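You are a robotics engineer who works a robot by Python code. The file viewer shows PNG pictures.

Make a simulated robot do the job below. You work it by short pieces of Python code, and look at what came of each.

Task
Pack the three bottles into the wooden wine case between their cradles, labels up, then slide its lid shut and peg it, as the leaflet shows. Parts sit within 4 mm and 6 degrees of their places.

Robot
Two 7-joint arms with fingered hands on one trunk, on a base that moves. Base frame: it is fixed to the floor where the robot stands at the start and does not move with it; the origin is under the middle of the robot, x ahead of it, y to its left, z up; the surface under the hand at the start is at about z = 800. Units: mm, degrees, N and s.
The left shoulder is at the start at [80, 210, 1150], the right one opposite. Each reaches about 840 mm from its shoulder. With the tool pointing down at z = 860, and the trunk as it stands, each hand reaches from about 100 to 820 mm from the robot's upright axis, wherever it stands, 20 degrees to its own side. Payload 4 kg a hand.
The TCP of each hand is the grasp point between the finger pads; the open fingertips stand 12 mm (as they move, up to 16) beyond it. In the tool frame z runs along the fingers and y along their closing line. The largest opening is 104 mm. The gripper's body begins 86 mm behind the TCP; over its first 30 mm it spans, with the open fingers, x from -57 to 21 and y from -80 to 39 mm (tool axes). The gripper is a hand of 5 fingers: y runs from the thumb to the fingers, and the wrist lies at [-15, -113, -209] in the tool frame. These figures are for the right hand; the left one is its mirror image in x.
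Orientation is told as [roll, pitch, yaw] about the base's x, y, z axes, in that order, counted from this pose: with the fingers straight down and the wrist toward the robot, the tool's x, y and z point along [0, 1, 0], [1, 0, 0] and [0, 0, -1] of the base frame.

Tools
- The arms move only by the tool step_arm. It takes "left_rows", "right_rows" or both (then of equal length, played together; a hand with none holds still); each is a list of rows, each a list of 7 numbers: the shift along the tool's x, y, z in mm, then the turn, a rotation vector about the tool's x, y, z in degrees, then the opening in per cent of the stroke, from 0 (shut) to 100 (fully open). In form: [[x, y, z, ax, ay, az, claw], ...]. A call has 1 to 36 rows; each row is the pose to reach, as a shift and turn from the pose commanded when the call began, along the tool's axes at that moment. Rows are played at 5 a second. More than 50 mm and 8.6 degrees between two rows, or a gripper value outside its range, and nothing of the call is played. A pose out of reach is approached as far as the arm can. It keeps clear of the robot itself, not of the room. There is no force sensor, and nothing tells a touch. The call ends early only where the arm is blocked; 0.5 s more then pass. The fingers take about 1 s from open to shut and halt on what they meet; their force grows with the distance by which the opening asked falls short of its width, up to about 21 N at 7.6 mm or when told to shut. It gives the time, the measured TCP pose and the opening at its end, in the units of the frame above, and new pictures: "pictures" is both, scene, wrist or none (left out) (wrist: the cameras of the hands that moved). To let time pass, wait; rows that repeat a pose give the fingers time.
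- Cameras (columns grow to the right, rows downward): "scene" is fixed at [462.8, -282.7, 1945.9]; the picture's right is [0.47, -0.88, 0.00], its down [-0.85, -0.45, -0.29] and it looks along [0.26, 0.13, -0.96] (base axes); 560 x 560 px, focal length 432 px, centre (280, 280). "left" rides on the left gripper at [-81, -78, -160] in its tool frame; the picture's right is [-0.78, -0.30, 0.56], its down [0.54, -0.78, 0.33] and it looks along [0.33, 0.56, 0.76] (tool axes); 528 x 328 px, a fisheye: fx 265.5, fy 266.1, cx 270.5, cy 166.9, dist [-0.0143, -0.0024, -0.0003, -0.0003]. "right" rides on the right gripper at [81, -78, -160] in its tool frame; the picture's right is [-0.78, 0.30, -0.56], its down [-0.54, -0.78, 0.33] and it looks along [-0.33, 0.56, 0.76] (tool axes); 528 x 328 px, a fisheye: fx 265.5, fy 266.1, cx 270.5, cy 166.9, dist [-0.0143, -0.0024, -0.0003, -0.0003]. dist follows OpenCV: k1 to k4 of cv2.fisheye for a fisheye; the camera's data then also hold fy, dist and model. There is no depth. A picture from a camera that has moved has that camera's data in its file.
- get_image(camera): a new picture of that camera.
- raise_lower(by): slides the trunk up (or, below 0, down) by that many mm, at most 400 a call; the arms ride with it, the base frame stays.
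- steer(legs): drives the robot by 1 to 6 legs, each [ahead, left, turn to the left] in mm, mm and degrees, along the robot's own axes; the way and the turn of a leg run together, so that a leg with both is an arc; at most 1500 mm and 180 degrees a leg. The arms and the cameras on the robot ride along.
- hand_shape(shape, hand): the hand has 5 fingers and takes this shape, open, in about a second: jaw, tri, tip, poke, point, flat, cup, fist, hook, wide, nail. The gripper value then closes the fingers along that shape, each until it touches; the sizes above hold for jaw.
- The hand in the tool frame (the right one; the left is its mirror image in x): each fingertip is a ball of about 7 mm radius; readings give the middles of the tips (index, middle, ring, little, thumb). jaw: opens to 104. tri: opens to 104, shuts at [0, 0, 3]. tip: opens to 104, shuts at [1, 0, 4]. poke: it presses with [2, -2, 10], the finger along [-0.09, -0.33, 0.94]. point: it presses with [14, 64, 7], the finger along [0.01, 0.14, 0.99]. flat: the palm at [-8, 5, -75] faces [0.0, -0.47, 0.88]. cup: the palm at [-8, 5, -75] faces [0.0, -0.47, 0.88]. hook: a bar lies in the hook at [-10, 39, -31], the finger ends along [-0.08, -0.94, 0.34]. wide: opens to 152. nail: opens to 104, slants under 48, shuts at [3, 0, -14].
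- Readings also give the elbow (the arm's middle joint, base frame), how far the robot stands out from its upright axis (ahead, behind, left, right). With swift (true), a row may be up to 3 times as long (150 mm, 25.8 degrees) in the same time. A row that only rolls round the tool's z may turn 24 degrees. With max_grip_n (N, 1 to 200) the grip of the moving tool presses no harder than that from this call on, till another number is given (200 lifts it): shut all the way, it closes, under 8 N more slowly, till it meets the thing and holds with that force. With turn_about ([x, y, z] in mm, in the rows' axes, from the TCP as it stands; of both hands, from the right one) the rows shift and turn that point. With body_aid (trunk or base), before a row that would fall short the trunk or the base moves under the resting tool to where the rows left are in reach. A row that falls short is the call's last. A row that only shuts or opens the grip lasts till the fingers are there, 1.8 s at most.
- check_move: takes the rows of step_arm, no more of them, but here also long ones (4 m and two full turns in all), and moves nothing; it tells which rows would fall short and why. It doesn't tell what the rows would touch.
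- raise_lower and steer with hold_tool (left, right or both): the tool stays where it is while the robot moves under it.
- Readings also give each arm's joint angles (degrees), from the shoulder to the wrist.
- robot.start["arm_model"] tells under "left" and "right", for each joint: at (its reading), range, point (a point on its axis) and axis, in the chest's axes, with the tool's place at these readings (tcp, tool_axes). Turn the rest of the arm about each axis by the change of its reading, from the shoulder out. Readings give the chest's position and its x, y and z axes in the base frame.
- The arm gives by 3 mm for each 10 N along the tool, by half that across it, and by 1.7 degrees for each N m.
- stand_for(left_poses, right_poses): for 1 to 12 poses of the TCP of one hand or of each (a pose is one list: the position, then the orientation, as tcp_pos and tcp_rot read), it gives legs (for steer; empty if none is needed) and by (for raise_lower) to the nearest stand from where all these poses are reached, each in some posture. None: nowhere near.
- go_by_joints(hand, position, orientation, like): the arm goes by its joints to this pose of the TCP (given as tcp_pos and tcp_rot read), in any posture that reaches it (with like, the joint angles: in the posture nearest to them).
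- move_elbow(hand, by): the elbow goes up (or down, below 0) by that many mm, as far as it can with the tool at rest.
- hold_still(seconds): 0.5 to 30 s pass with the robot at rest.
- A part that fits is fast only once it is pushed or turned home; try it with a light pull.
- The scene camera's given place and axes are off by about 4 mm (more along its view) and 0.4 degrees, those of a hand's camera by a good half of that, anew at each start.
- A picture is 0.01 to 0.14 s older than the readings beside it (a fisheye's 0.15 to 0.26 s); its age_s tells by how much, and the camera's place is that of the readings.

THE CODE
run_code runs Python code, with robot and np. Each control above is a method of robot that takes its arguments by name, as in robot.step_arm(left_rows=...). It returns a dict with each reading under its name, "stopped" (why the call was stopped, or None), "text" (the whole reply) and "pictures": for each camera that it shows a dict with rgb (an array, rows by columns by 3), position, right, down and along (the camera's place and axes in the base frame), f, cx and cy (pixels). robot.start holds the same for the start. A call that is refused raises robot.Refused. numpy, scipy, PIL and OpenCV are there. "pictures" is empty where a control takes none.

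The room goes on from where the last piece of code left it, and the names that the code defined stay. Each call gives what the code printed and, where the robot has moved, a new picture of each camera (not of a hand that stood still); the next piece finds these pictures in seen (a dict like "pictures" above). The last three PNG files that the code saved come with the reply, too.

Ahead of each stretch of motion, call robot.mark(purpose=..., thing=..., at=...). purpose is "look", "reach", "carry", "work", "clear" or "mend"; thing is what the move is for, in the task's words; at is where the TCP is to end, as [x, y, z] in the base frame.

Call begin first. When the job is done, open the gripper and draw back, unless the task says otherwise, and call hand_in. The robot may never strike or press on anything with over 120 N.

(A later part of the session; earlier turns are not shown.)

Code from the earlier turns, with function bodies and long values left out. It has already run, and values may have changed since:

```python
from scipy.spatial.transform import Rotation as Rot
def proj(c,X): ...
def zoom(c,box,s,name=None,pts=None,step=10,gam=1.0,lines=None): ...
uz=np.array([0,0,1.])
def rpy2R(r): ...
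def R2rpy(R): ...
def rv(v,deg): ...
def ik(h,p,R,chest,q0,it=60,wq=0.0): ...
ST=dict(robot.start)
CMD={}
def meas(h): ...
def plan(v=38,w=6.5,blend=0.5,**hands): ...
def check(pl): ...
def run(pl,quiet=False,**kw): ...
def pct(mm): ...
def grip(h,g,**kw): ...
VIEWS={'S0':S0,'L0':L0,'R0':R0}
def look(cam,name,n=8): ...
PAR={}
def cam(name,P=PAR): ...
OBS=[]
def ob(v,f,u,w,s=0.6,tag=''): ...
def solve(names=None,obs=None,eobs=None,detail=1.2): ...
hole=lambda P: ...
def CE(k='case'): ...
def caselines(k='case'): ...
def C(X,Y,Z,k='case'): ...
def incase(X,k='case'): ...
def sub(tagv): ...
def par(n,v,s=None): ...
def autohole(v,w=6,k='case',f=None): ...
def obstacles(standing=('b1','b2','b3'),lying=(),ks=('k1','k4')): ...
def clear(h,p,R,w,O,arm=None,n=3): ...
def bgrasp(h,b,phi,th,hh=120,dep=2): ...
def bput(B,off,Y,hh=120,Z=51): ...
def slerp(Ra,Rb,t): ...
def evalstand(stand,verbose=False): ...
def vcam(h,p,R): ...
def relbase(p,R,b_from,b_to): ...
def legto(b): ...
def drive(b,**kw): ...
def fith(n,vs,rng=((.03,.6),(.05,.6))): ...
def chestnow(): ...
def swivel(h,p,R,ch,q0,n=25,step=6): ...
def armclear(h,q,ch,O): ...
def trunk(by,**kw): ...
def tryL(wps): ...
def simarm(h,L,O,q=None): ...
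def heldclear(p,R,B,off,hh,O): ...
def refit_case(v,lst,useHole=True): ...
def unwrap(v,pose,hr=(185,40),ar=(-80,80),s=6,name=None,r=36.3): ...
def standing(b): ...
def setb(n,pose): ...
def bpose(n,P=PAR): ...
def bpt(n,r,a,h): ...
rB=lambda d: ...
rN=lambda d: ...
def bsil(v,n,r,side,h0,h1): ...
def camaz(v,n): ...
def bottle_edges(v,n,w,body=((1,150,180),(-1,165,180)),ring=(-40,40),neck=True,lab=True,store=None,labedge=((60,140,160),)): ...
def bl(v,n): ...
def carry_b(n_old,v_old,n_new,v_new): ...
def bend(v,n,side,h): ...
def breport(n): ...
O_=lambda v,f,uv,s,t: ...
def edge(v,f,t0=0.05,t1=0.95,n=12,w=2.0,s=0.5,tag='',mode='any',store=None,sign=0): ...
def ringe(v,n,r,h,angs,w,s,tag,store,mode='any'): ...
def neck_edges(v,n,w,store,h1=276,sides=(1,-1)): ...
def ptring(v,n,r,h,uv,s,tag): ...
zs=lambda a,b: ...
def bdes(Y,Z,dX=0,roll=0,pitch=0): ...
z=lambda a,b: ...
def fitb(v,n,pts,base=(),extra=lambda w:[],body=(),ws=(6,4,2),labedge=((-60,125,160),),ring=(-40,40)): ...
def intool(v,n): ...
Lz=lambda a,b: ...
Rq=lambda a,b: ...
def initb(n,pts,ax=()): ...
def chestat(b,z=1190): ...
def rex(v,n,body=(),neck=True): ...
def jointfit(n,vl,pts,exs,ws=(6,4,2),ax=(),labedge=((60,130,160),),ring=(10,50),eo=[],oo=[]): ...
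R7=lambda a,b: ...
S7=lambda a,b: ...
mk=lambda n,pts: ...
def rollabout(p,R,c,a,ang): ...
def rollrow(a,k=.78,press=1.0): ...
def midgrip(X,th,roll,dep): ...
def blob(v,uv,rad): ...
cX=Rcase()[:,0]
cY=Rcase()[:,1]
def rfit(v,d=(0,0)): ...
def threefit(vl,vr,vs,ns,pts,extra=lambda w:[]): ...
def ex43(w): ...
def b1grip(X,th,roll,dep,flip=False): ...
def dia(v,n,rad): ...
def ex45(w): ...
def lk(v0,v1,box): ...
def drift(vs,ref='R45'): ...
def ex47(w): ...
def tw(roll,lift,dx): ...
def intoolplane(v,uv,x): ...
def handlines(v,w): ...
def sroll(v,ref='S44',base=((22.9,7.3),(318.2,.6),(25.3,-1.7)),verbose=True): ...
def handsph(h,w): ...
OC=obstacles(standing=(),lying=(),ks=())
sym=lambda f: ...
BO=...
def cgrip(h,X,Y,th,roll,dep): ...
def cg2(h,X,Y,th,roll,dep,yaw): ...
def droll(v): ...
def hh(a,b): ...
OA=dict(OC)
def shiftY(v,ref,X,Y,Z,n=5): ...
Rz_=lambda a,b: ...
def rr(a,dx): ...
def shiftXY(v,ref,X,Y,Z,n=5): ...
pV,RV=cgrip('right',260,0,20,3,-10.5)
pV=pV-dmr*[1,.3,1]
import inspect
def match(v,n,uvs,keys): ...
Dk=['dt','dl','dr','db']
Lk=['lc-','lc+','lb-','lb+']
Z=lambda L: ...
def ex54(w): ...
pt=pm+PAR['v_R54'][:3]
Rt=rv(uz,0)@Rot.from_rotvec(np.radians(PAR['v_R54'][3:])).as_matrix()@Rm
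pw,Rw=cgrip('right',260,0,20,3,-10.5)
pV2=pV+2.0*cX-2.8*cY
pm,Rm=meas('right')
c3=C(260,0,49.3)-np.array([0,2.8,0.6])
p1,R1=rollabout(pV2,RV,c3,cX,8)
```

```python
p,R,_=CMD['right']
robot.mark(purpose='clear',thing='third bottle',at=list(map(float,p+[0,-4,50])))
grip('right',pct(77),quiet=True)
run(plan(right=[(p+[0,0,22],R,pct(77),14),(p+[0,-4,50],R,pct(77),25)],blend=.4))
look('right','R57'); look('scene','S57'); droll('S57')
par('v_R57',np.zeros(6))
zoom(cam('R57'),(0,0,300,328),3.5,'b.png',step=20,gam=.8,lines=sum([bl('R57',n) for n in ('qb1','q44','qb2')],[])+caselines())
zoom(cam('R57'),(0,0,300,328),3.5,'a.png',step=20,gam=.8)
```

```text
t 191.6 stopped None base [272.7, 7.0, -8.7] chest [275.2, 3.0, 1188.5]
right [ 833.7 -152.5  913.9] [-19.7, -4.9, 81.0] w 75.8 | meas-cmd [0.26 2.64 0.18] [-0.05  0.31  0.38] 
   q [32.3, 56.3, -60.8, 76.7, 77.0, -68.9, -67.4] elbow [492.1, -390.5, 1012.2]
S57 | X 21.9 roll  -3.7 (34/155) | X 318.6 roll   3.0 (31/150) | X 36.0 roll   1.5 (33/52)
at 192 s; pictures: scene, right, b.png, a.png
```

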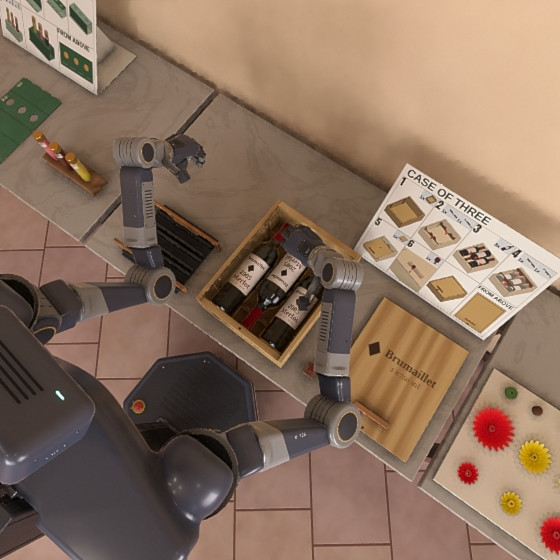

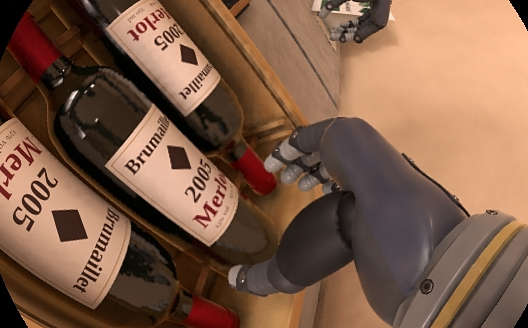

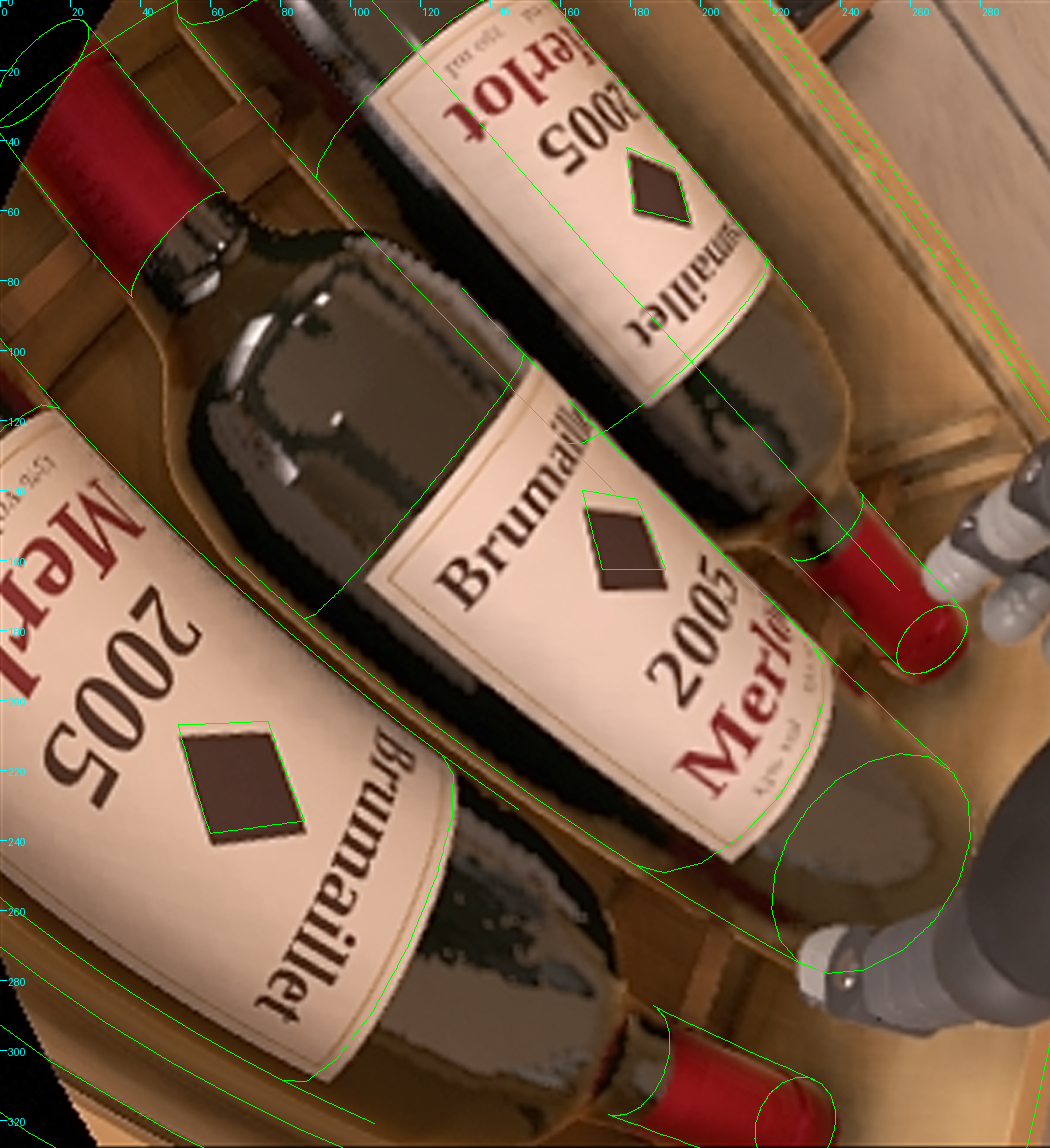

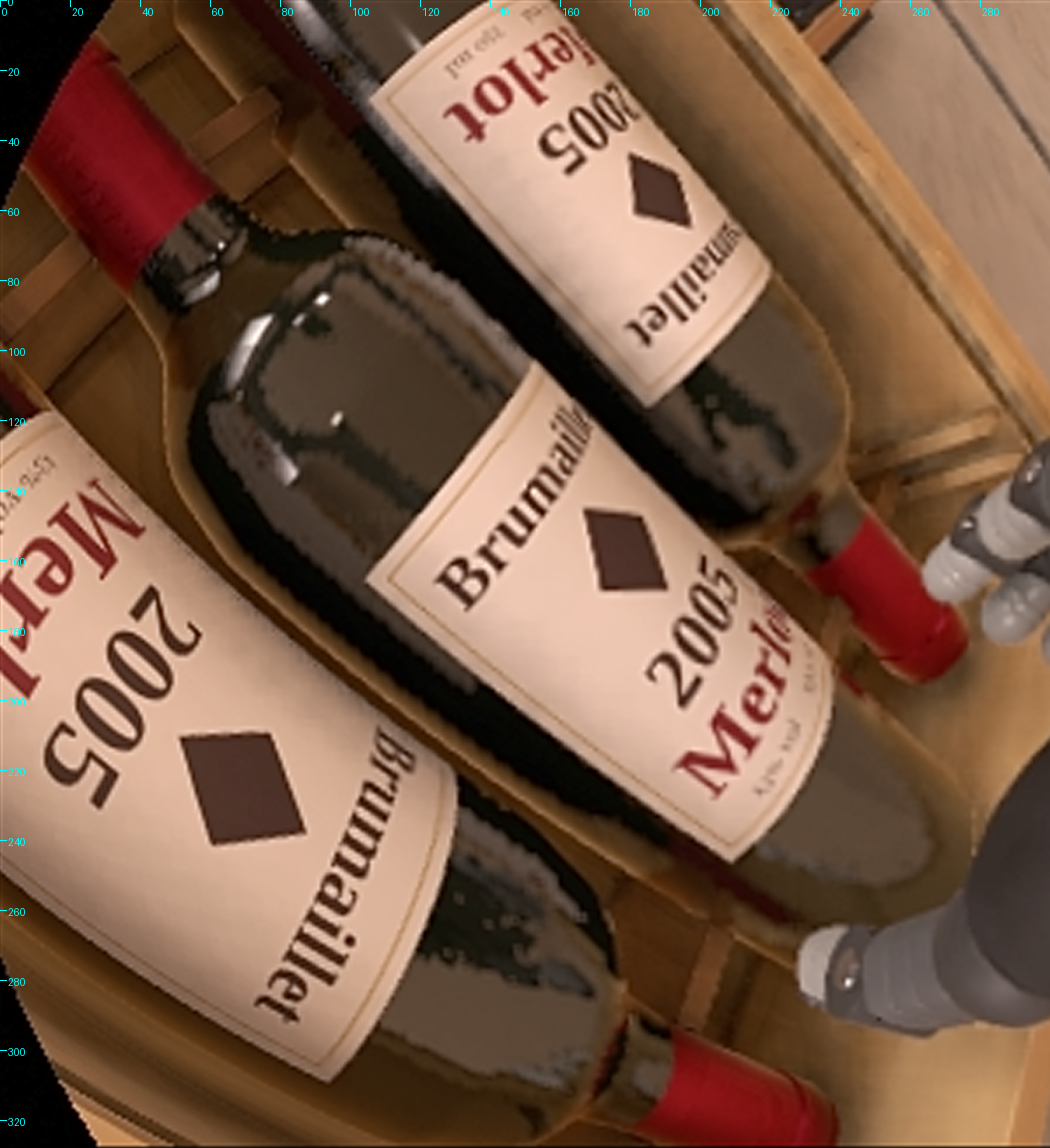

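```python
v='R57'
pts57={'qb1':match(v,'qb1',Z([(629,151),(680,173),(692,228),(634,213)]),Dk)+match(v,'qb1',Z([(647,407),(369,96)]),Lk),
 'q44':match(v,'q44',Z([(583,507),(640,514),(668,591),(599,591)]),Dk)+match(v,'q44',Z([(365,579),(733,862)]),Lk),
 'qb2':match(v,'qb2',Z([(179,735),(269,731),(307,833),(211,846)]),Dk)+match(v,'qb2',Z([(329,1082)]),Lk)}
print({n:[a[1] for a in pts57[n]] for n in pts57})
def ex57(w):
    e=[]; EE=CE()
    edge(v,EE['topL'],.45,.75,mode='sat',tag='topL',w=w,store=e)
    edge(v,EE['topB'],.55,.85,mode='sat',tag='topB',w=w,store=e)
    for s in (1,-1):
        edge(v,bsil(v,'q44',rN,s,240,275),mode='red',tag='n3%d'%s,w=w+1,store=e)
        edge(v,bsil(v,'qb1',rN,s,242,275),mode='red',tag='n1%d'%s,w=w+1,store=e)
        q=proj(cam(v),np.array(bsil(v,'qb2',rB,s,85,158)(PAR)))
        if q[0][1]<200: 
            edge(v,bsil(v,'qb2',rB,s,70,158),mode='lum',tag='b2%d'%s,w=w+2,store=e) 
            edge(v,bsil(v,'qb2',rN,s,242,280),mode='red',tag='n2%d'%s,w=w+2,store=e) 
    return e
threefit(v,None,None,('qb1','q44','qb2'),pts57,ex57)
zoom(cam(v),(0,0,340,328),3.6,'b.png',step=20,gam=.8,lines=sum([bl(v,n) for n in ('qb1','q44','qb2')],[])+caselines())
```

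```text
{'qb1': ['db', 'dl', 'dt', 'dr', 'lc+', 'lb+'], 'q44': ['dt', 'dr', 'db', 'dl', 'lc-', 'lb-'], 'qb2': ['db', 'dl', 'dt', 'dr', 'lc+']}
[-0.26  2.37 -1.92 -0.18 -0.01  0.31] [np.float64(0.8), np.float64(0.7), np.float64(0.4)]
qb1 base [22.61 80.11 48.75] h120 [142.61  79.92  48.36] top [317.6   79.65  47.8 ] label roll -2.3
q44 base [319.98  -0.18  48.64] h120 [199.98  -0.43  48.32] top [24.98 -0.79 47.85] label roll 4.5
qb2 base [ 27.26 -79.63  49.76] h120 [147.26 -80.45  49.61] top [322.25 -81.66  49.38] label roll 8.9
at 192 s; pictures: b.png
```

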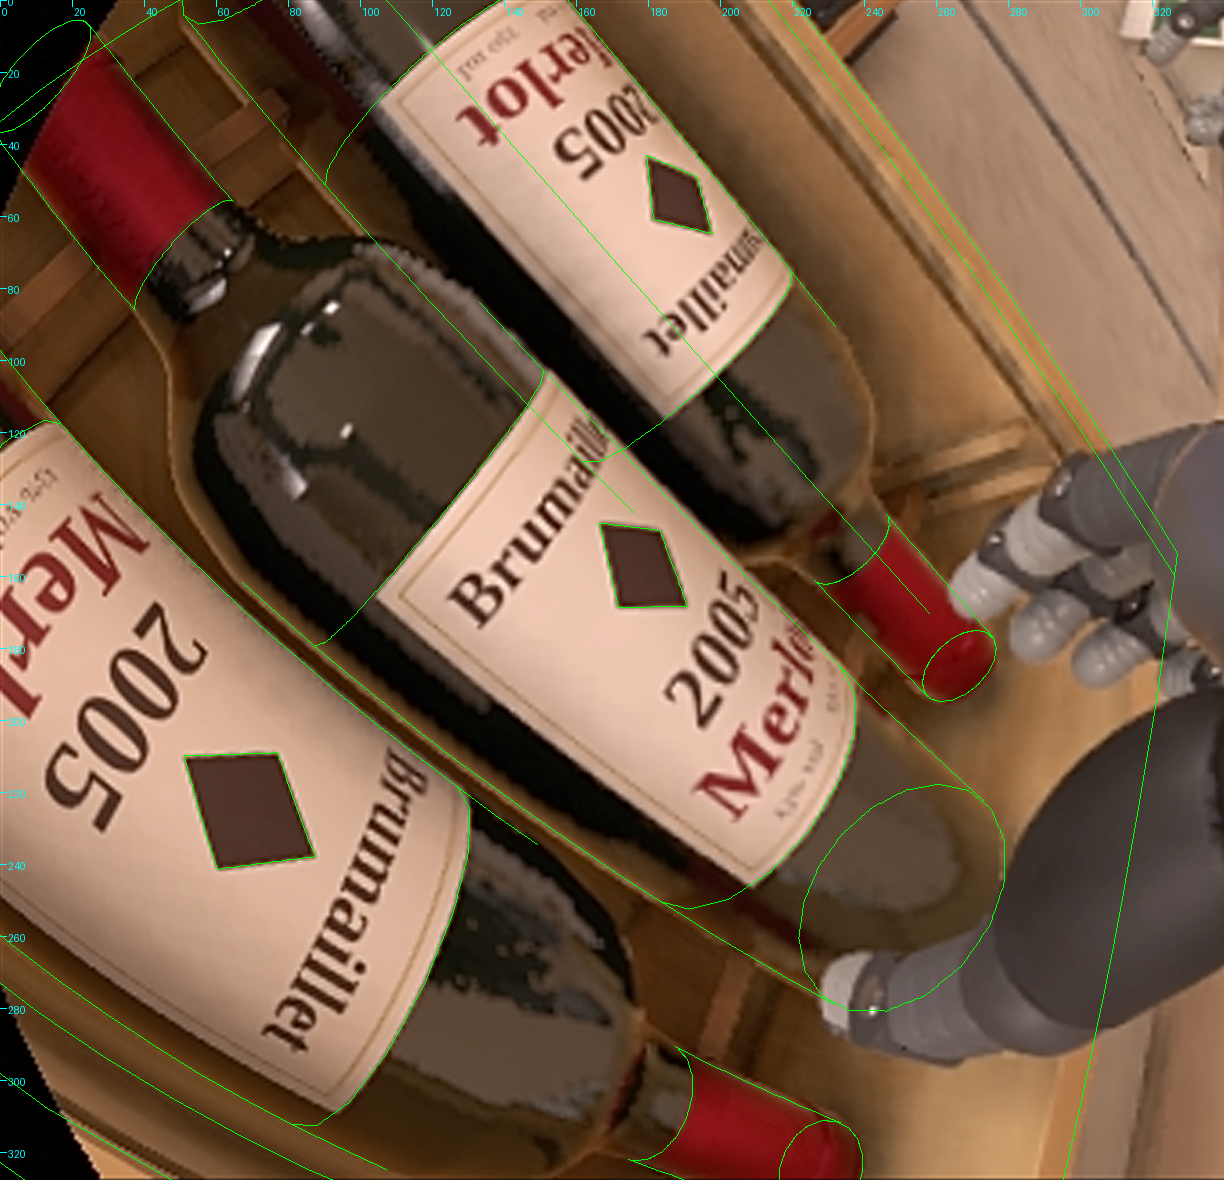

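```python
pa,Ra=rollabout(pV2,RV,c3,cX,1.0)
robot.mark(purpose='mend',thing='third bottle (label up)',at=list(map(float,pa)))
run(plan(right=[(pa+[0,0,24],Ra,pct(78),20),(pa,Ra,pct(78),11)],blend=.4,w=4))
grip('right',0,max_grip_n=16,quiet=True)
run(plan(right=[rollabout(pV2,RV,c3,cX,a)+(0,) for a in (4.5,7.8)],w=2.5,blend=.3))
look('scene','S58',4); droll('S58')
```

```text
t 193.4 stopped None base [272.7, 7.0, -8.7] chest [275.3, 3.0, 1188.6]
right [ 834.9 -147.8  865.1] [-19.7, 1.7, 80.9] w 76.0 | meas-cmd [1.21 1.78 1.24] [0.34 0.25 0.25] 
   q [29.9, 55.0, -66.1, 74.1, 70.7, -65.5, -66.3] elbow [497.2, -383.1, 1010.8]
t 195.7 stopped None base [272.7, 7.0, -8.7] chest [274.8, 2.7, 1188.7]
right [ 833.8 -150.6  863.9] [-20.1, -4.6, 80.8] w 61.8 | meas-cmd [0.36 0.49 0.17] [-0.21 -0.07  0.15] 
   q [32.6, 51.6, -63.7, 74.0, 74.8, -63.9, -71.7] elbow [480.3, -381.9, 996.9]
S58 | X 21.8 roll  -4.2 (35/160) | X 318.9 roll  -4.2 (32/141) | X 24.5 roll   1.0 (31/53)
at 196 s; pictures: scene, right
```

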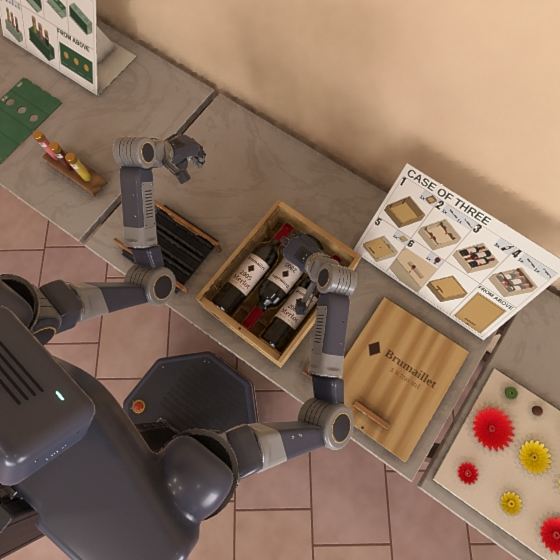

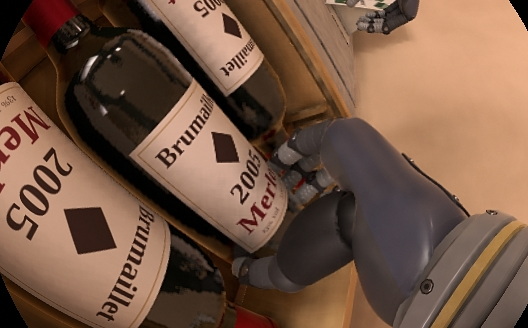

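```python
p,R,_=CMD['right']
robot.mark(purpose='clear',thing='third bottle',at=list(map(float,p+[0,-4,50])))
grip('right',pct(77),quiet=True)
run(plan(right=[(p+[0,0,22],R,pct(77),14),(p+[0,-4,50],R,pct(77),25)],blend=.4))
look('right','R59'); look('scene','S59'); droll('S59')
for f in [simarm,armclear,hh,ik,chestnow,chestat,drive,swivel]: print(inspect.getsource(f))
for k in ('L49','L50'): print(k,VIEWS[k]['tool'][0],R2rpy(VIEWS[k]['tool'][1]),incase(VIEWS[k]['tool'][0]))
for r in (22,24,26,28,30,32,34):
    p,R=cg2('left',89.5,-80,8,r,-9.5,6); print(r,incase(p),R2rpy(R),clear('left',p,R,73,OA,n=4))
```

```text
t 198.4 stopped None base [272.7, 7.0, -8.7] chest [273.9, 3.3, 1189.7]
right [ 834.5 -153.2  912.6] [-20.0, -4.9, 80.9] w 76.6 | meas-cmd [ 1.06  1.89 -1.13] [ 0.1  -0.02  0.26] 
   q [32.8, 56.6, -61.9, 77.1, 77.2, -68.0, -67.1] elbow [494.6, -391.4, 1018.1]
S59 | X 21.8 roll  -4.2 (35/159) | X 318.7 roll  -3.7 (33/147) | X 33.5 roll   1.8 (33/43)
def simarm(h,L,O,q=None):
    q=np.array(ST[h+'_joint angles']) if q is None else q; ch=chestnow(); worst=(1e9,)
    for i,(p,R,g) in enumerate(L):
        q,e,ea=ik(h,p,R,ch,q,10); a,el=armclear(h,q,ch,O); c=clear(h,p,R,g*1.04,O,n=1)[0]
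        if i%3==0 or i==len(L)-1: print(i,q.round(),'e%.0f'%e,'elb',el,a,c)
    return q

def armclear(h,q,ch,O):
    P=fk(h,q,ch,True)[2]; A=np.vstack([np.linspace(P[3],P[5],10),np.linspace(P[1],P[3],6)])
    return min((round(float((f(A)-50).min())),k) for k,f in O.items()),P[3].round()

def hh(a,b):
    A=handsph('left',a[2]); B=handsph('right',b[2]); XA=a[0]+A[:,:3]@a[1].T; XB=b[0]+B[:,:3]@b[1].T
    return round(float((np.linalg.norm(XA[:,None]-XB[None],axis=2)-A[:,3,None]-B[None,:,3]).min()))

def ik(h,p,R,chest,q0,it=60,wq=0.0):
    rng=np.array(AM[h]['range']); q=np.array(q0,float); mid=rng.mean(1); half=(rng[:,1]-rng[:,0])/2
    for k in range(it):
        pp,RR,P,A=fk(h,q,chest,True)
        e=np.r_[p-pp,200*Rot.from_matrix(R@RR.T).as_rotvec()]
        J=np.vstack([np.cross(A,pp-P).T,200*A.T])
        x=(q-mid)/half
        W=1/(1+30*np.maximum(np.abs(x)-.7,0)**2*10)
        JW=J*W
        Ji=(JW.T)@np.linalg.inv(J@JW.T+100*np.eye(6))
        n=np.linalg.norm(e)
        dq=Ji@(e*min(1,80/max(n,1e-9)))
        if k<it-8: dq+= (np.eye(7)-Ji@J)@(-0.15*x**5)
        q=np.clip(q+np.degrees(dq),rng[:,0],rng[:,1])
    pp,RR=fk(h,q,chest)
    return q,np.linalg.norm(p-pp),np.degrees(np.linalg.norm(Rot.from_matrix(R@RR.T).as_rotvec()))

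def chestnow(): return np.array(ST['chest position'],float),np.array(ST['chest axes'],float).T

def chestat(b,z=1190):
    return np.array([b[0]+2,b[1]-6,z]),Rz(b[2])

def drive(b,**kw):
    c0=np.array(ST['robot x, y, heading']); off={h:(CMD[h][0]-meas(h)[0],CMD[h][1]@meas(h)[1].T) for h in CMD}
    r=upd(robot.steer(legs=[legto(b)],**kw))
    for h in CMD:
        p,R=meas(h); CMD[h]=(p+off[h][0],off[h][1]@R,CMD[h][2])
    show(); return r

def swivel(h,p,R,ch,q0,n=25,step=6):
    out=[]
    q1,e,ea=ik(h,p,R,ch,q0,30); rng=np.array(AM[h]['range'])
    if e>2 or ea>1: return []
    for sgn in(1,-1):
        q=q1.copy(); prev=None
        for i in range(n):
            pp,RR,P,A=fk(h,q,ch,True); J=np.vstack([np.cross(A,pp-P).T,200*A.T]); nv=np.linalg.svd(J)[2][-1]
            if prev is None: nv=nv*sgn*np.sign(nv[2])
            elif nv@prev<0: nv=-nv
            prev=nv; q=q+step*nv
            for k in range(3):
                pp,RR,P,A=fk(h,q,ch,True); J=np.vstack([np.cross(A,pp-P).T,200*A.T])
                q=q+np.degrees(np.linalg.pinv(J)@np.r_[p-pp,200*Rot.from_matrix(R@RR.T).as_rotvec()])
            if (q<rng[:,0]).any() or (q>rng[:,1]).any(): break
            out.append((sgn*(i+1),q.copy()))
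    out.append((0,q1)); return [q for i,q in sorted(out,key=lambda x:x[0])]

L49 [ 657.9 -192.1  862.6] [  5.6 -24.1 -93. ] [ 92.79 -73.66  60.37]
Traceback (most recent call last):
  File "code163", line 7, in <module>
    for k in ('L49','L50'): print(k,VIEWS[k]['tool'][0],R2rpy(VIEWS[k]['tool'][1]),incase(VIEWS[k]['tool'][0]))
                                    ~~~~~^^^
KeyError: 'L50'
at 198 s; pictures: scene, right
```

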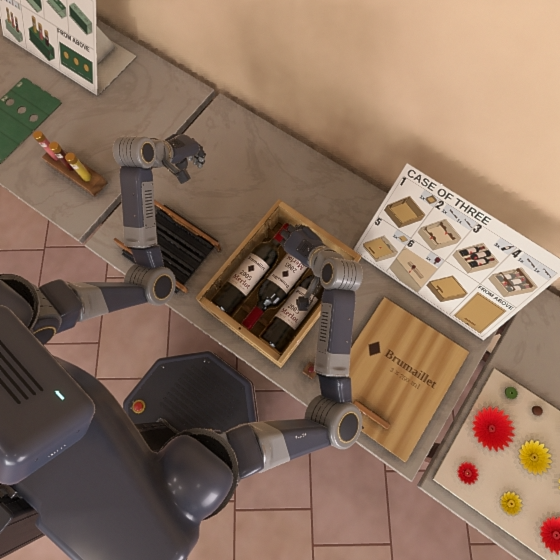

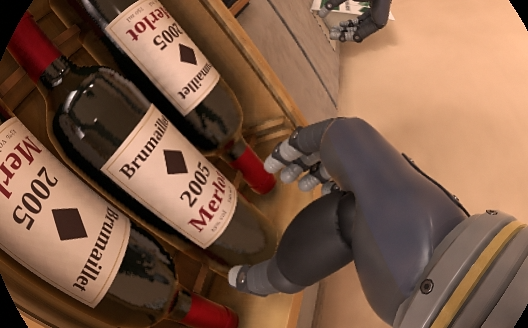

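```python
v='R59'; par('v_'+v,np.zeros(6))
zoom(cam(v),(0,0,300,328),3.5,'a.png',step=20,gam=.8)
```

```text
at 198 s; pictures: a.png
```

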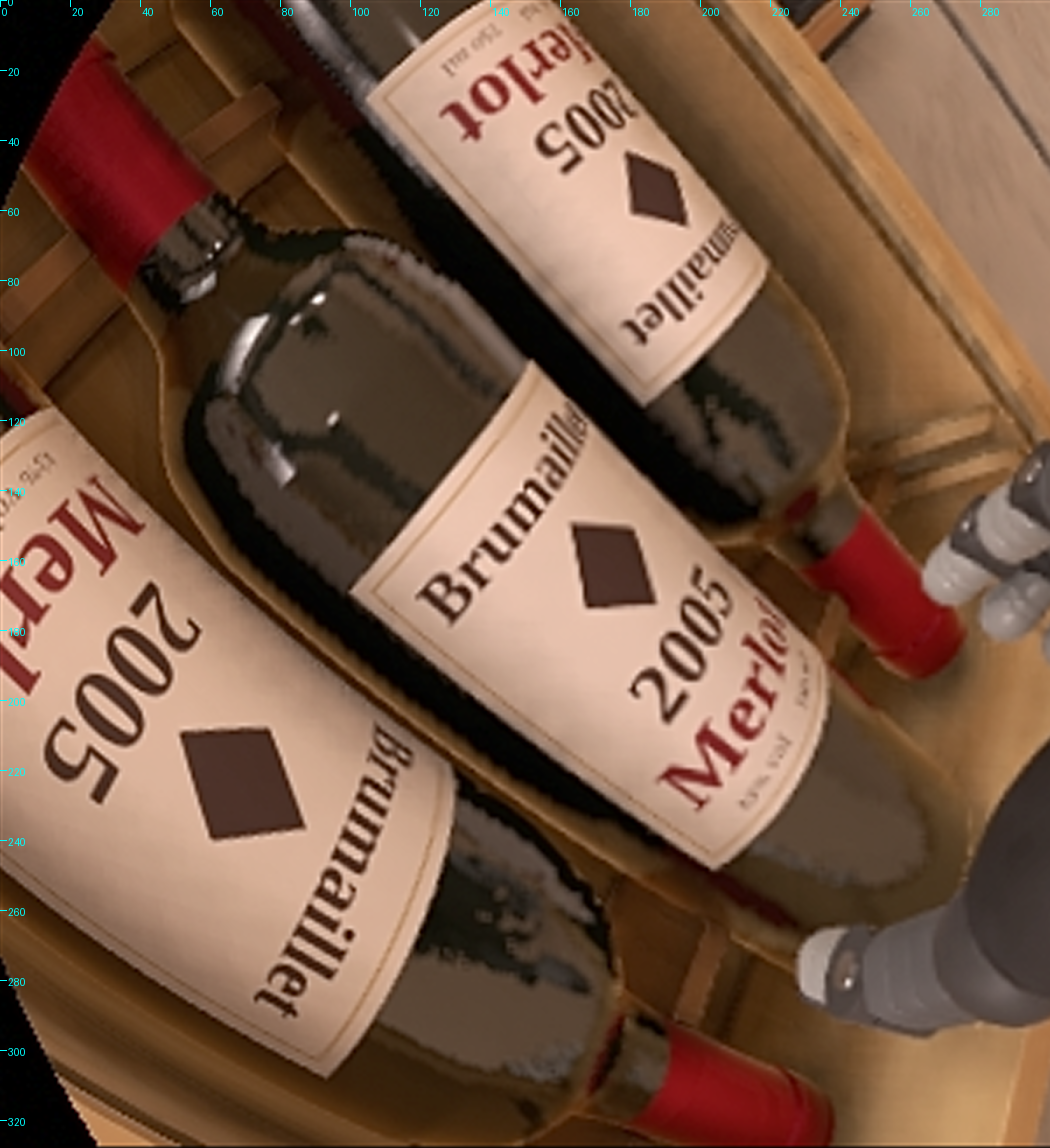

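```python
pts59={'qb1':match(v,'qb1',Z([(624,149),(676,171),(689,227),(630,211)]),Dk)+match(v,'qb1',Z([(643,404),(365,95)]),Lk),
 'q44':match(v,'q44',Z([(570,522),(631,526),(656,604),(586,608)]),Dk)+match(v,'q44',Z([(350,591),(714,869)]),Lk),
 'qb2':match(v,'qb2',Z([(179,731),(268,726),(306,827),(212,841)]),Dk)+match(v,'qb2',Z([(326,1077)]),Lk)}
threefit(v,None,None,('qb1','q44','qb2'),pts59,ex57)
for r in (20,22,24,26,28,30,32,34):
    p,R=cg2('left',89.5,-80,8,r,-9.5,6); print(r,incase(p),R2rpy(R),clear('left',p,R,73,OA,n=4))
print([k for k in VIEWS][-22:])
```

```text
[-0.65  2.13 -0.2  -0.11  0.09  0.35] [np.float64(0.8), np.float64(0.7), np.float64(0.4)]
qb1 base [21.45 80.08 48.57] h120 [141.45  79.92  48.21] top [316.44  79.69  47.68] label roll -3.0
q44 base [319.03  -0.28  48.29] h120 [199.03  -0.51  48.  ] top [24.04 -0.84 47.58] label roll -2.2
qb2 base [ 26.26 -79.41  49.6 ] h120 [146.25 -80.21  49.4 ] top [321.25 -81.38  49.11] label roll 9.3
20 [ 89.04 -75.68  61.31] [  5.82 -19.89 -92.98] [(-2.5, 'wallR', 0), (-0.1, 'b2', 5), (0.1, 'rib', 1), (4.0, 'crF', 21)]
22 [ 89.04 -75.26  61.16] [  5.58 -21.87 -92.89] [(-1.7, 'wallR', 0), (-0.1, 'b2', 5), (0.4, 'rib', 1), (3.1, 'crF', 21)]
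24 [ 89.04 -74.85  60.98] [  5.34 -23.86 -92.79] [(-0.8, 'wallR', 0), (-0.1, 'b2', 5), (0.9, 'rib', 1), (2.5, 'crF', 21)]
26 [ 89.04 -74.45  60.8 ] [  5.08 -25.85 -92.69] [(-0.1, 'b2', 5), (0.1, 'wallR', 0), (1.6, 'rib', 1), (2.1, 'crF', 21)]
28 [ 89.04 -74.05  60.6 ] [  4.82 -27.83 -92.57] [(-0.1, 'b2', 5), (1.0, 'wallR', 0), (1.2, 'b3', 22), (2.0, 'crF', 21)]
30 [ 89.04 -73.66  60.38] [  4.55 -29.82 -92.44] [(-0.5, 'b3', 22), (-0.1, 'b2', 5), (2.0, 'crF', 21), (2.0, 'wallR', 0)]
32 [ 89.04 -73.27  60.15] [  4.26 -31.8  -92.29] [(-2.1, 'b3', 22), (-0.1, 'b2', 5), (2.0, 'crF', 21), (3.0, 'wallR', 0)]
34 [ 89.04 -72.9   59.91] [  3.97 -33.79 -92.13] [(-3.5, 'b3', 22), (-0.1, 'b2', 5), (2.0, 'crF', 21), (4.1, 'wallR', 0)]
['R49', 'S49', 'R50', 'S50', 'L51', 'R51', 'S51', 'R52', 'S52', 'R53', 'S53', 'R54', 'S54', 'R55', 'S55', 'R56', 'S56', 'R57', 'S57', 'S58', 'R59', 'S59']
at 198 s; pictures: none, as the robot has not moved
```

```python
offL=np.array([-2.3,1.3,1.5])
pB,RB_=cg2('left',89.5,-80,8,30,-9.5,6)
# approach / release directions
for nm,d in (('-z',-RB_[:,2]),('up',uz),('mix',(uz-RB_[:,2])/np.linalg.norm(uz-RB_[:,2]))):
    for w_ in (74,76):
        print(nm,w_,[clear('left',pB+d*s,RB_,w_,OA,n=1)[0] for s in (0,3,6,10,15,22,30)])
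pH=pB-RB_[:,2]*24-offL
pO=np.array([719,-451,1080.]); RO=rpy2R([18,0,25])
pr,Rr0,_=CMD['right']; pl_,Rl0,gl=CMD['left']
PL=plan(right=[(pr+[-15,-30,60],Rr0,None),(np.array([760,-350,1060.]),slerp(Rr0,RO,.65),None),(pO,RO,None),(pO,RO,None,1)],
        left=[(np.array([850,170,985.]),slerp(Rl0,RB_,.15),pct(40)),(np.array([730,10,1010.]),slerp(Rl0,RB_,.7),pct(65)),(pH-RB_[:,2]*60,RB_,pct(75)),(pH,RB_,pct(75),22)],blend=.7)
print(len(PL['left']),[hh((a[0],a[1],a[2]*1.04),(b[0],b[1],b[2]*1.04)) for a,b in zip(PL['left'],PL['right'])])
simarm('left',PL['left'],OA); simarm('right',PL['right'],OA); check(PL);
```

```text
-z 74 [(-0.8, 'b3', 22), (-0.3, 'b3', 22), (0.6, 'b3', 21), (-0.4, 'b3', 21), (-0.8, 'b3', 21), (0.5, 'b3', 21), (4.2, 'b3', 21)]
-z 76 [(-1.4, 'b3', 22), (-0.9, 'b3', 22), (-0.2, 'b3', 21), (-1.3, 'b3', 21), (-1.7, 'b3', 21), (-0.3, 'b3', 21), (3.5, 'b3', 21)]
up 74 [(-0.8, 'b3', 22), (0.5, 'b2', 20), (-0.1, 'b2', 20), (-0.6, 'b2', 20), (-0.7, 'b2', 20), (0.1, 'b2', 20), (1.6, 'wallR', 0)]
up 76 [(-1.4, 'b3', 22), (0.5, 'b3', 22), (0.7, 'wallR', 0), (0.3, 'b2', 20), (0.2, 'b2', 20), (0.7, 'wallR', 0), (0.8, 'wallR', 0)]
mix 74 [(-0.8, 'b3', 22), (0.5, 'b3', 22), (1.4, 'b2', 20), (1.9, 'b2', 20), (3.0, 'b3', 21), (5.4, 'b2', 20), (9.1, 'b2', 20)]
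mix 76 [(-1.4, 'b3', 22), (-0.1, 'b3', 22), (1.3, 'b3', 21), (1.2, 'b3', 21), (2.1, 'b3', 21), (4.8, 'b3', 21), (8.2, 'wallR', 0)]
21 [249, 254, 264, 259, 248, 241, 234, 231, 229, 229, 230, 229, 225, 223, 220, 221, 227, 239, 246, 249, 250]
0 [-11.  46.  37.  88. -11. -91. -28.] e0 elb [569. 121. 969.] (65, 'wallL') (112.8, 'k4', 20)
3 [ -19.   48.   45.  100.   -6. -103.  -41.] e0 elb [563.  88. 979.] (49, 'wallL') (125.8, 'k4', 20)
6 [ -29.   47.   54.  109.    4. -111.  -51.] e0 elb [539.  59. 977.] (46, 'wallL') (114.7, 'wallL', 0)
9 [   1.   29.    9.  113.   44. -103.  -32.] e0 elb [507. 181. 918.] (85, 'k1') (93.6, 'wallL', 20)
12 [  6.  22. -10. 113.  54. -91. -37.] e0 elb [474. 200. 904.] (100, 'k1') (49.7, 'wallL', 20)
15 [ -2.  17. -17. 106.  56. -77. -50.] e0 elb [448. 194. 897.] (84, 'wallL') (43.4, 'b3', 20)
18 [ -6.  15. -20.  96.  58. -67. -58.] e0 elb [441. 192. 895.] (38, 'wallL') (4.6, 'b3', 20)
20 [ -7.  15. -21.  94.  58. -65. -59.] e0 elb [441. 191. 895.] (30, 'wallL') (0.2, 'b3', 21)
0 [ 33.  57. -62.  76.  78. -68. -68.] e0 elb [ 492. -390. 1018.] (125, 'wallR') (28.0, 'b3', 0)
3 [ 36.  61. -60.  80.  81. -73. -65.] e0 elb [ 489. -408. 1034.] (158, 'wallR') (52.6, 'wallR', 20)
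6 [ 43.  65. -57.  81.  85. -79. -56.] e0 elb [ 473. -433. 1052.] (199, 'wallR') (70.9, 'wallR', 20)
9 [ 49.  69. -55.  80.  90. -84. -46.] e0 elb [ 453. -456. 1071.] (221, 'table') (111.2, 'wallR', 20)
12 [ 55.  75. -56.  76.  96. -87. -37.] e0 elb [ 430. -479. 1100.] (253, 'table') (139.6, 'wallR', 0)
15 [ 62.  81. -59.  70. 103. -89. -32.] e0 elb [ 399. -499. 1133.] (291, 'table') (178.9, 'wallR', 0)
18 [ 67.  87. -65.  63. 110. -89. -29.] e0 elb [ 377. -509. 1164.] (308, 'wallR') (217.6, 'wallR', 0)
20 [ 67.  88. -67.  62. 113. -89. -29.] e0 elb [ 374. -510. 1172.] (310, 'wallR') (221.2, 'wallR', 0)
21 rows: every row is in reach
left fingertips at the last pose, as now bent (base frame): [[649.0, -201.0, 889.0], [666.0, -202.0, 890.0], [681.0, -200.0, 895.0], [696.0, -196.0, 907.0], [656.0, -163.0, 868.0]]
right fingertips at the last pose, as now bent (base frame): [[758.0, -425.0, 1078.0], [766.0, -439.0, 1073.0], [773.0, -454.0, 1070.0], [779.0, -471.0, 1079.0], [677.0, -469.0, 1077.0]]
at 198 s; pictures: scene
```

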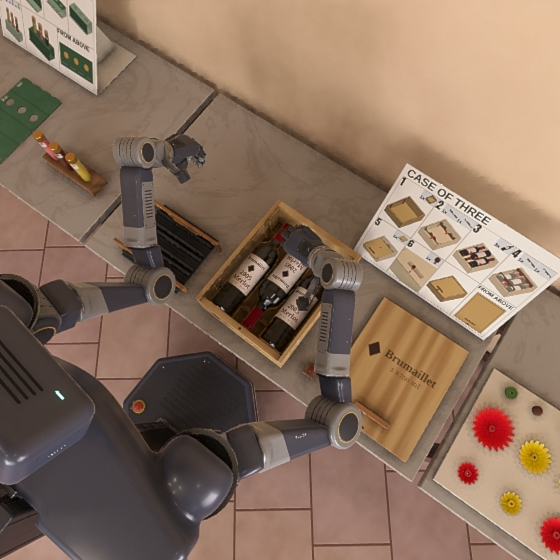

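```python
dm=(uz-RB_[:,2]); dm/=np.linalg.norm(dm)
pH=pB+dm*24-offL
PL=plan(right=[(pr+[-15,-30,60],Rr0,None),(np.array([760,-350,1060.]),slerp(Rr0,RO,.65),None),(pO,RO,None),(pO,RO,None,1)],
        left=[(np.array([850,130,985.]),slerp(Rl0,RB_,.3),pct(40)),(np.array([740,-30,1000.]),slerp(Rl0,RB_,.8),pct(65)),(pH+dm*55,RB_,pct(75)),(pH,RB_,pct(75),22)],blend=.7)
print(len(PL['left']),min(hh((a[0],a[1],a[2]*1.04),(b[0],b[1],b[2]*1.04)) for a,b in zip(PL['left'],PL['right'])))
simarm('left',PL['left'],OA); r=check(PL)
if 'every row' in r['text']:
    robot.mark(purpose='mend',thing='second bottle (label up)',at=list(map(float,pH)))
    run(PL)
    look('left','L60'); look('right','R60'); look('scene','S60'); droll('S60')
    par('v_L60',np.zeros(6)); par('v_R60',np.zeros(6))
    zoom(cam('L60'),(0,0,528,328),2.4,'a.png',step=20,gam=.8,lines=sum([bl('L60',n) for n in ('qb1','q44','qb2')],[])+caselines())
    zoom(cam('R60'),(0,0,528,328),2.4,'b.png',step=20,gam=.8,lines=caselines())
```

```text
21 204
0 [-11.  46.  37.  88. -11. -91. -28.] e0 elb [569. 121. 969.] (65, 'wallL') (112.7, 'k4', 20)
3 [-16.  46.  41.  95.  -2. -98. -39.] e0 elb [563. 104. 971.] (55, 'wallL') (119.8, 'k4', 20)
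6 [ -12.   40.   32.  102.   19. -104.  -39.] e0 elb [543. 127. 948.] (71, 'wallL') (110.3, 'wallL', 0)
9 [  4.  31.   4. 106.  45. -97. -35.] e0 elb [516. 187. 921.] (80, 'k1') (80.2, 'wallL', 20)
12 [  6.  26. -10. 107.  56. -89. -40.] e0 elb [496. 198. 912.] (87, 'k1') (54.4, 'wallL', 20)
15 [ -3.  20. -17. 103.  56. -76. -48.] e0 elb [465. 189. 901.] (79, 'wallL') (41.4, 'b3', 20)
18 [ -7.  17. -21.  95.  57. -66. -57.] e0 elb [448. 189. 897.] (36, 'wallL') (10.2, 'wallR', 0)
20 [ -7.  16. -21.  93.  58. -64. -58.] e0 elb [445. 190. 896.] (28, 'wallL') (5.2, 'b3', 21)
21 rows: every row is in reach
left fingertips at the last pose, as now bent (base frame): [[649.0, -207.0, 891.0], [666.0, -208.0, 893.0], [682.0, -206.0, 897.0], [696.0, -202.0, 910.0], [657.0, -169.0, 871.0]]
right fingertips at the last pose, as now bent (base frame): [[758.0, -425.0, 1078.0], [766.0, -439.0, 1073.0], [773.0, -454.0, 1070.0], [779.0, -471.0, 1079.0], [677.0, -469.0, 1077.0]]
t 203.7 stopped None base [272.7, 7.0, -8.7] chest [274.4, 1.2, 1187.8]
right [ 721.3 -450.3 1079.3] [18.3, 0.1, 25.0] w 76.6 | meas-cmd [ 2.3  0.7 -0.7] [ 0.23  0.22 -0.  ] 
   q [60.5, 77.4, -44.7, 63.4, 91.8, -101.3, -25.7] elbow [409.4, -490.6, 1107.7]
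left [ 655.9 -186.9  884.6] [4.4, -29.6, -92.4] w 75.3 | meas-cmd [ 0.12 -0.3   0.31] [ 0.22  0.12 -0.04] 
   q [-53.8, 17.5, 36.0, 94.6, 48.2, -75.4, -66.3] elbow [406.1, 130.7, 898.2]
S60 | X 21.8 roll  -4.3 (32/138) | X 318.6 roll  -3.6 (33/145) | X 24.7 roll   8.2 (24/99)
at 204 s; pictures: scene, right, left, a.png, b.png
```

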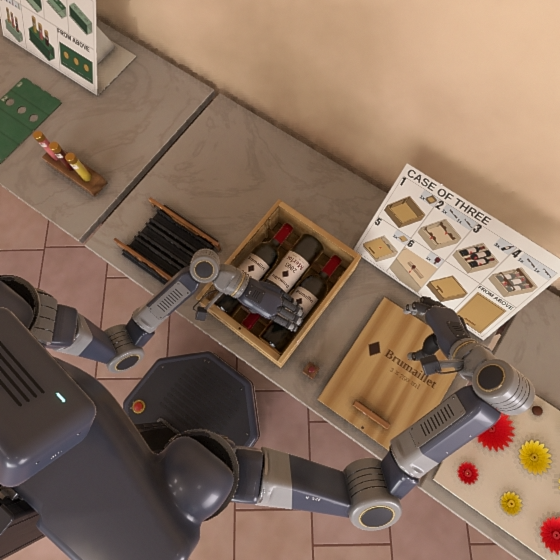

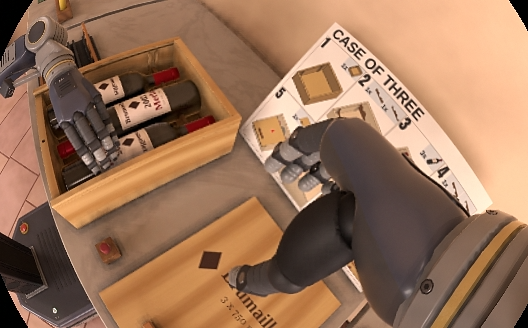

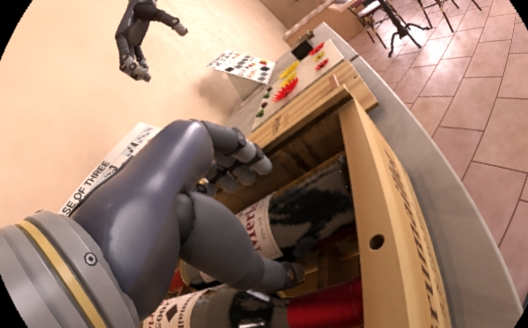

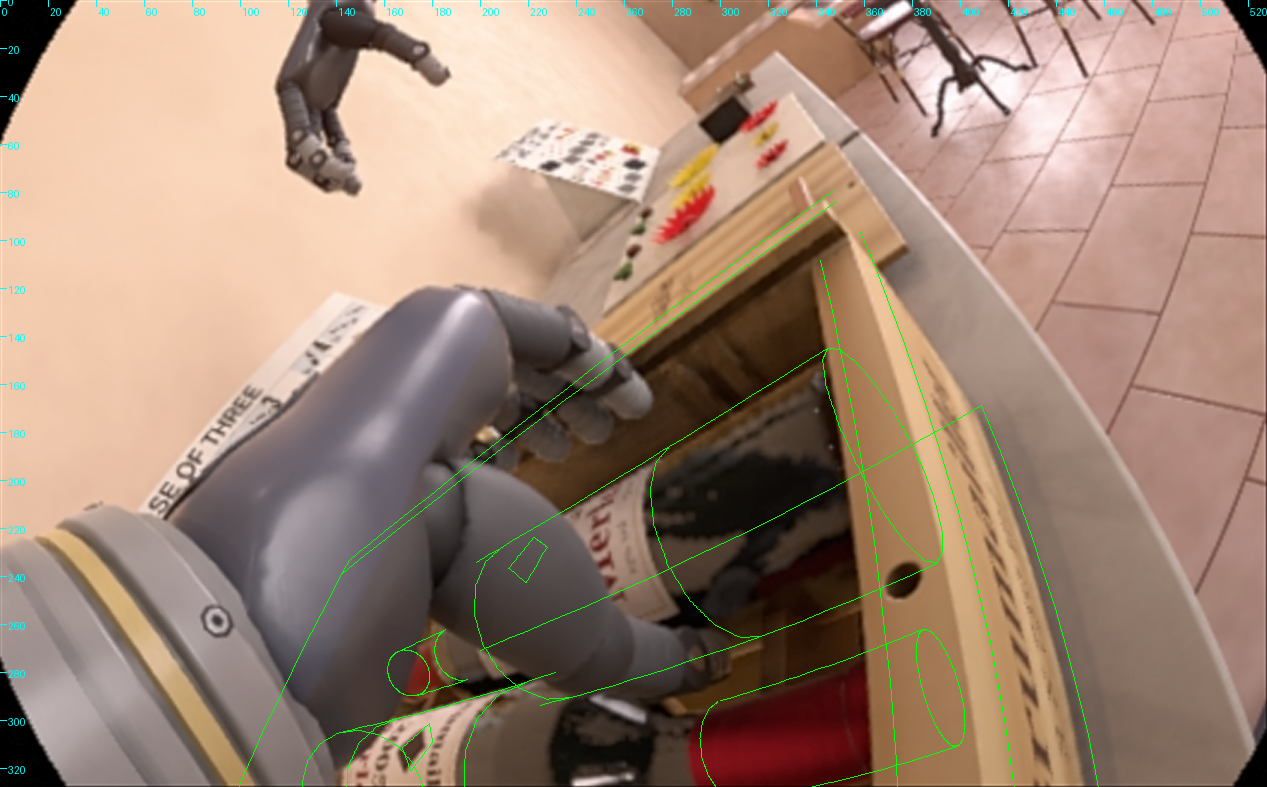

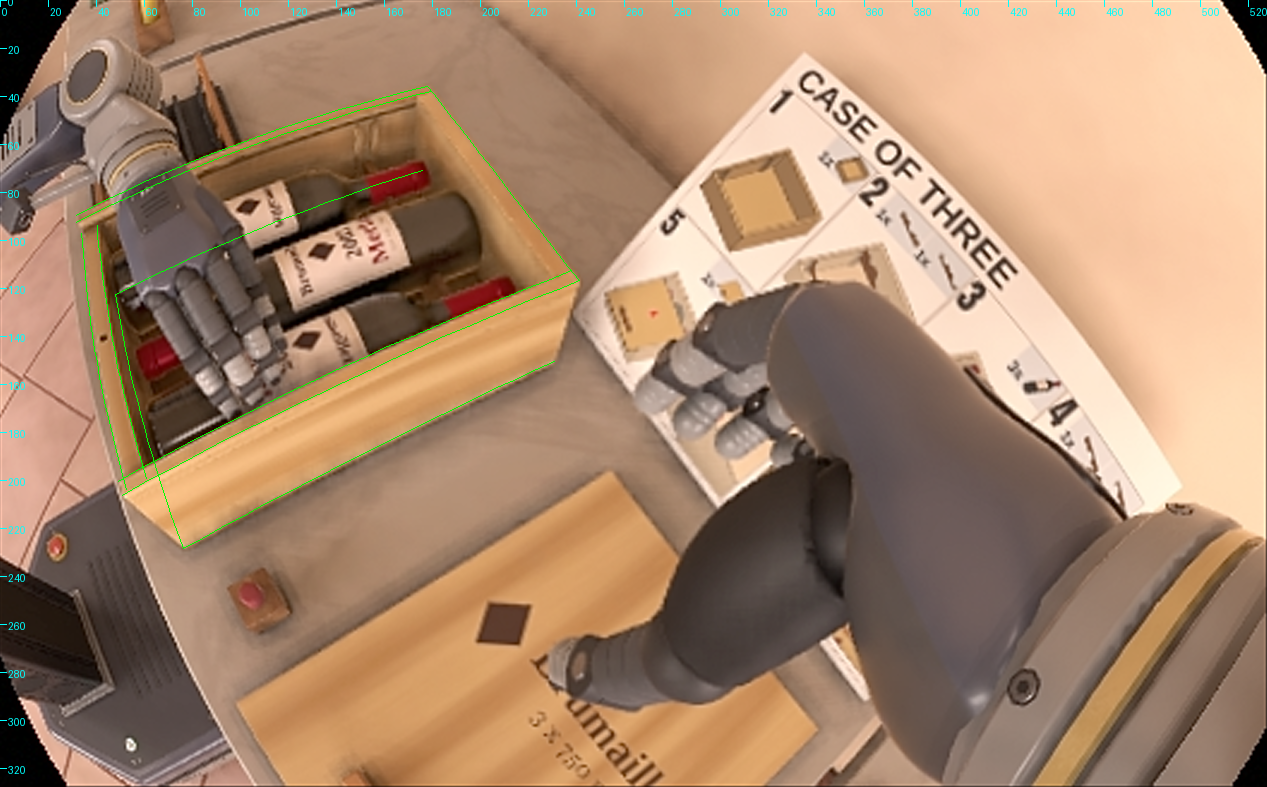

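```python
v='L60'
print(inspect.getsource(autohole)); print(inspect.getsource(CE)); print(hole, PAR['holeX'],PAR['cdim'])
OBS[:]=[o for o in OBS if o[0]!=v]; par('v_'+v,np.zeros(6))
uv=blob(v,(376.5,242),11); print(uv,proj(cam(v),hole(PAR)))
ob(v,hole,*uv,.5,'hole')
solve(['v_'+v],*sub([v]))
zoom(cam(v),(230,60,470,328),4.5,'a.png',step=20,gam=.8,lines=sum([bl(v,n) for n in ('q44','qb2')],[])+caselines()); print(PAR['v_'+v])
```

```text
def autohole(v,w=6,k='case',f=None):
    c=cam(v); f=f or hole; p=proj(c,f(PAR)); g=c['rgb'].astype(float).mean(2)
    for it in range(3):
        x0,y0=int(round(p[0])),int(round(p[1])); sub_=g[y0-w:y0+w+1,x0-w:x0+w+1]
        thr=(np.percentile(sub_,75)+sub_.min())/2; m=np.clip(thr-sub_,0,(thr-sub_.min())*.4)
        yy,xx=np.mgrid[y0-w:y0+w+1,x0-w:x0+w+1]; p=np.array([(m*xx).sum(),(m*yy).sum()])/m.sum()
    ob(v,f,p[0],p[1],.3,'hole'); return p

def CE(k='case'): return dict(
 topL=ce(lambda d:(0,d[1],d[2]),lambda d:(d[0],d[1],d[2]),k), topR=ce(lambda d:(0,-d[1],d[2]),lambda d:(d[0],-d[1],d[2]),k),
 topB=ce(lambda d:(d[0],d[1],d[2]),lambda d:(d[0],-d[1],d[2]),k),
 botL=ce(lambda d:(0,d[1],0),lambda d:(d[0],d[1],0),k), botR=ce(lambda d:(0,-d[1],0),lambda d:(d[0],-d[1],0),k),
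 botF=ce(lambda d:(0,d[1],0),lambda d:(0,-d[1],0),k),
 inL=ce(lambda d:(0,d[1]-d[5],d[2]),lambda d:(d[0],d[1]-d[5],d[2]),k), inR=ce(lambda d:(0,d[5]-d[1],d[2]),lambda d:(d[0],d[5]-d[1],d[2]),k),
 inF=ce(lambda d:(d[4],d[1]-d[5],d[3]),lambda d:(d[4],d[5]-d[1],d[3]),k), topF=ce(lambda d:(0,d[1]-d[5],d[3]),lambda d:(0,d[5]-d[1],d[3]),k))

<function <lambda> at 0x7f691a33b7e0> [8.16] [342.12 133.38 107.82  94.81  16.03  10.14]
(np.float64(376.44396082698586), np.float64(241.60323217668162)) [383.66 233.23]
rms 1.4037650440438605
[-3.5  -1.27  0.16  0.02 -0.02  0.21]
at 204 s; pictures: a.png
```

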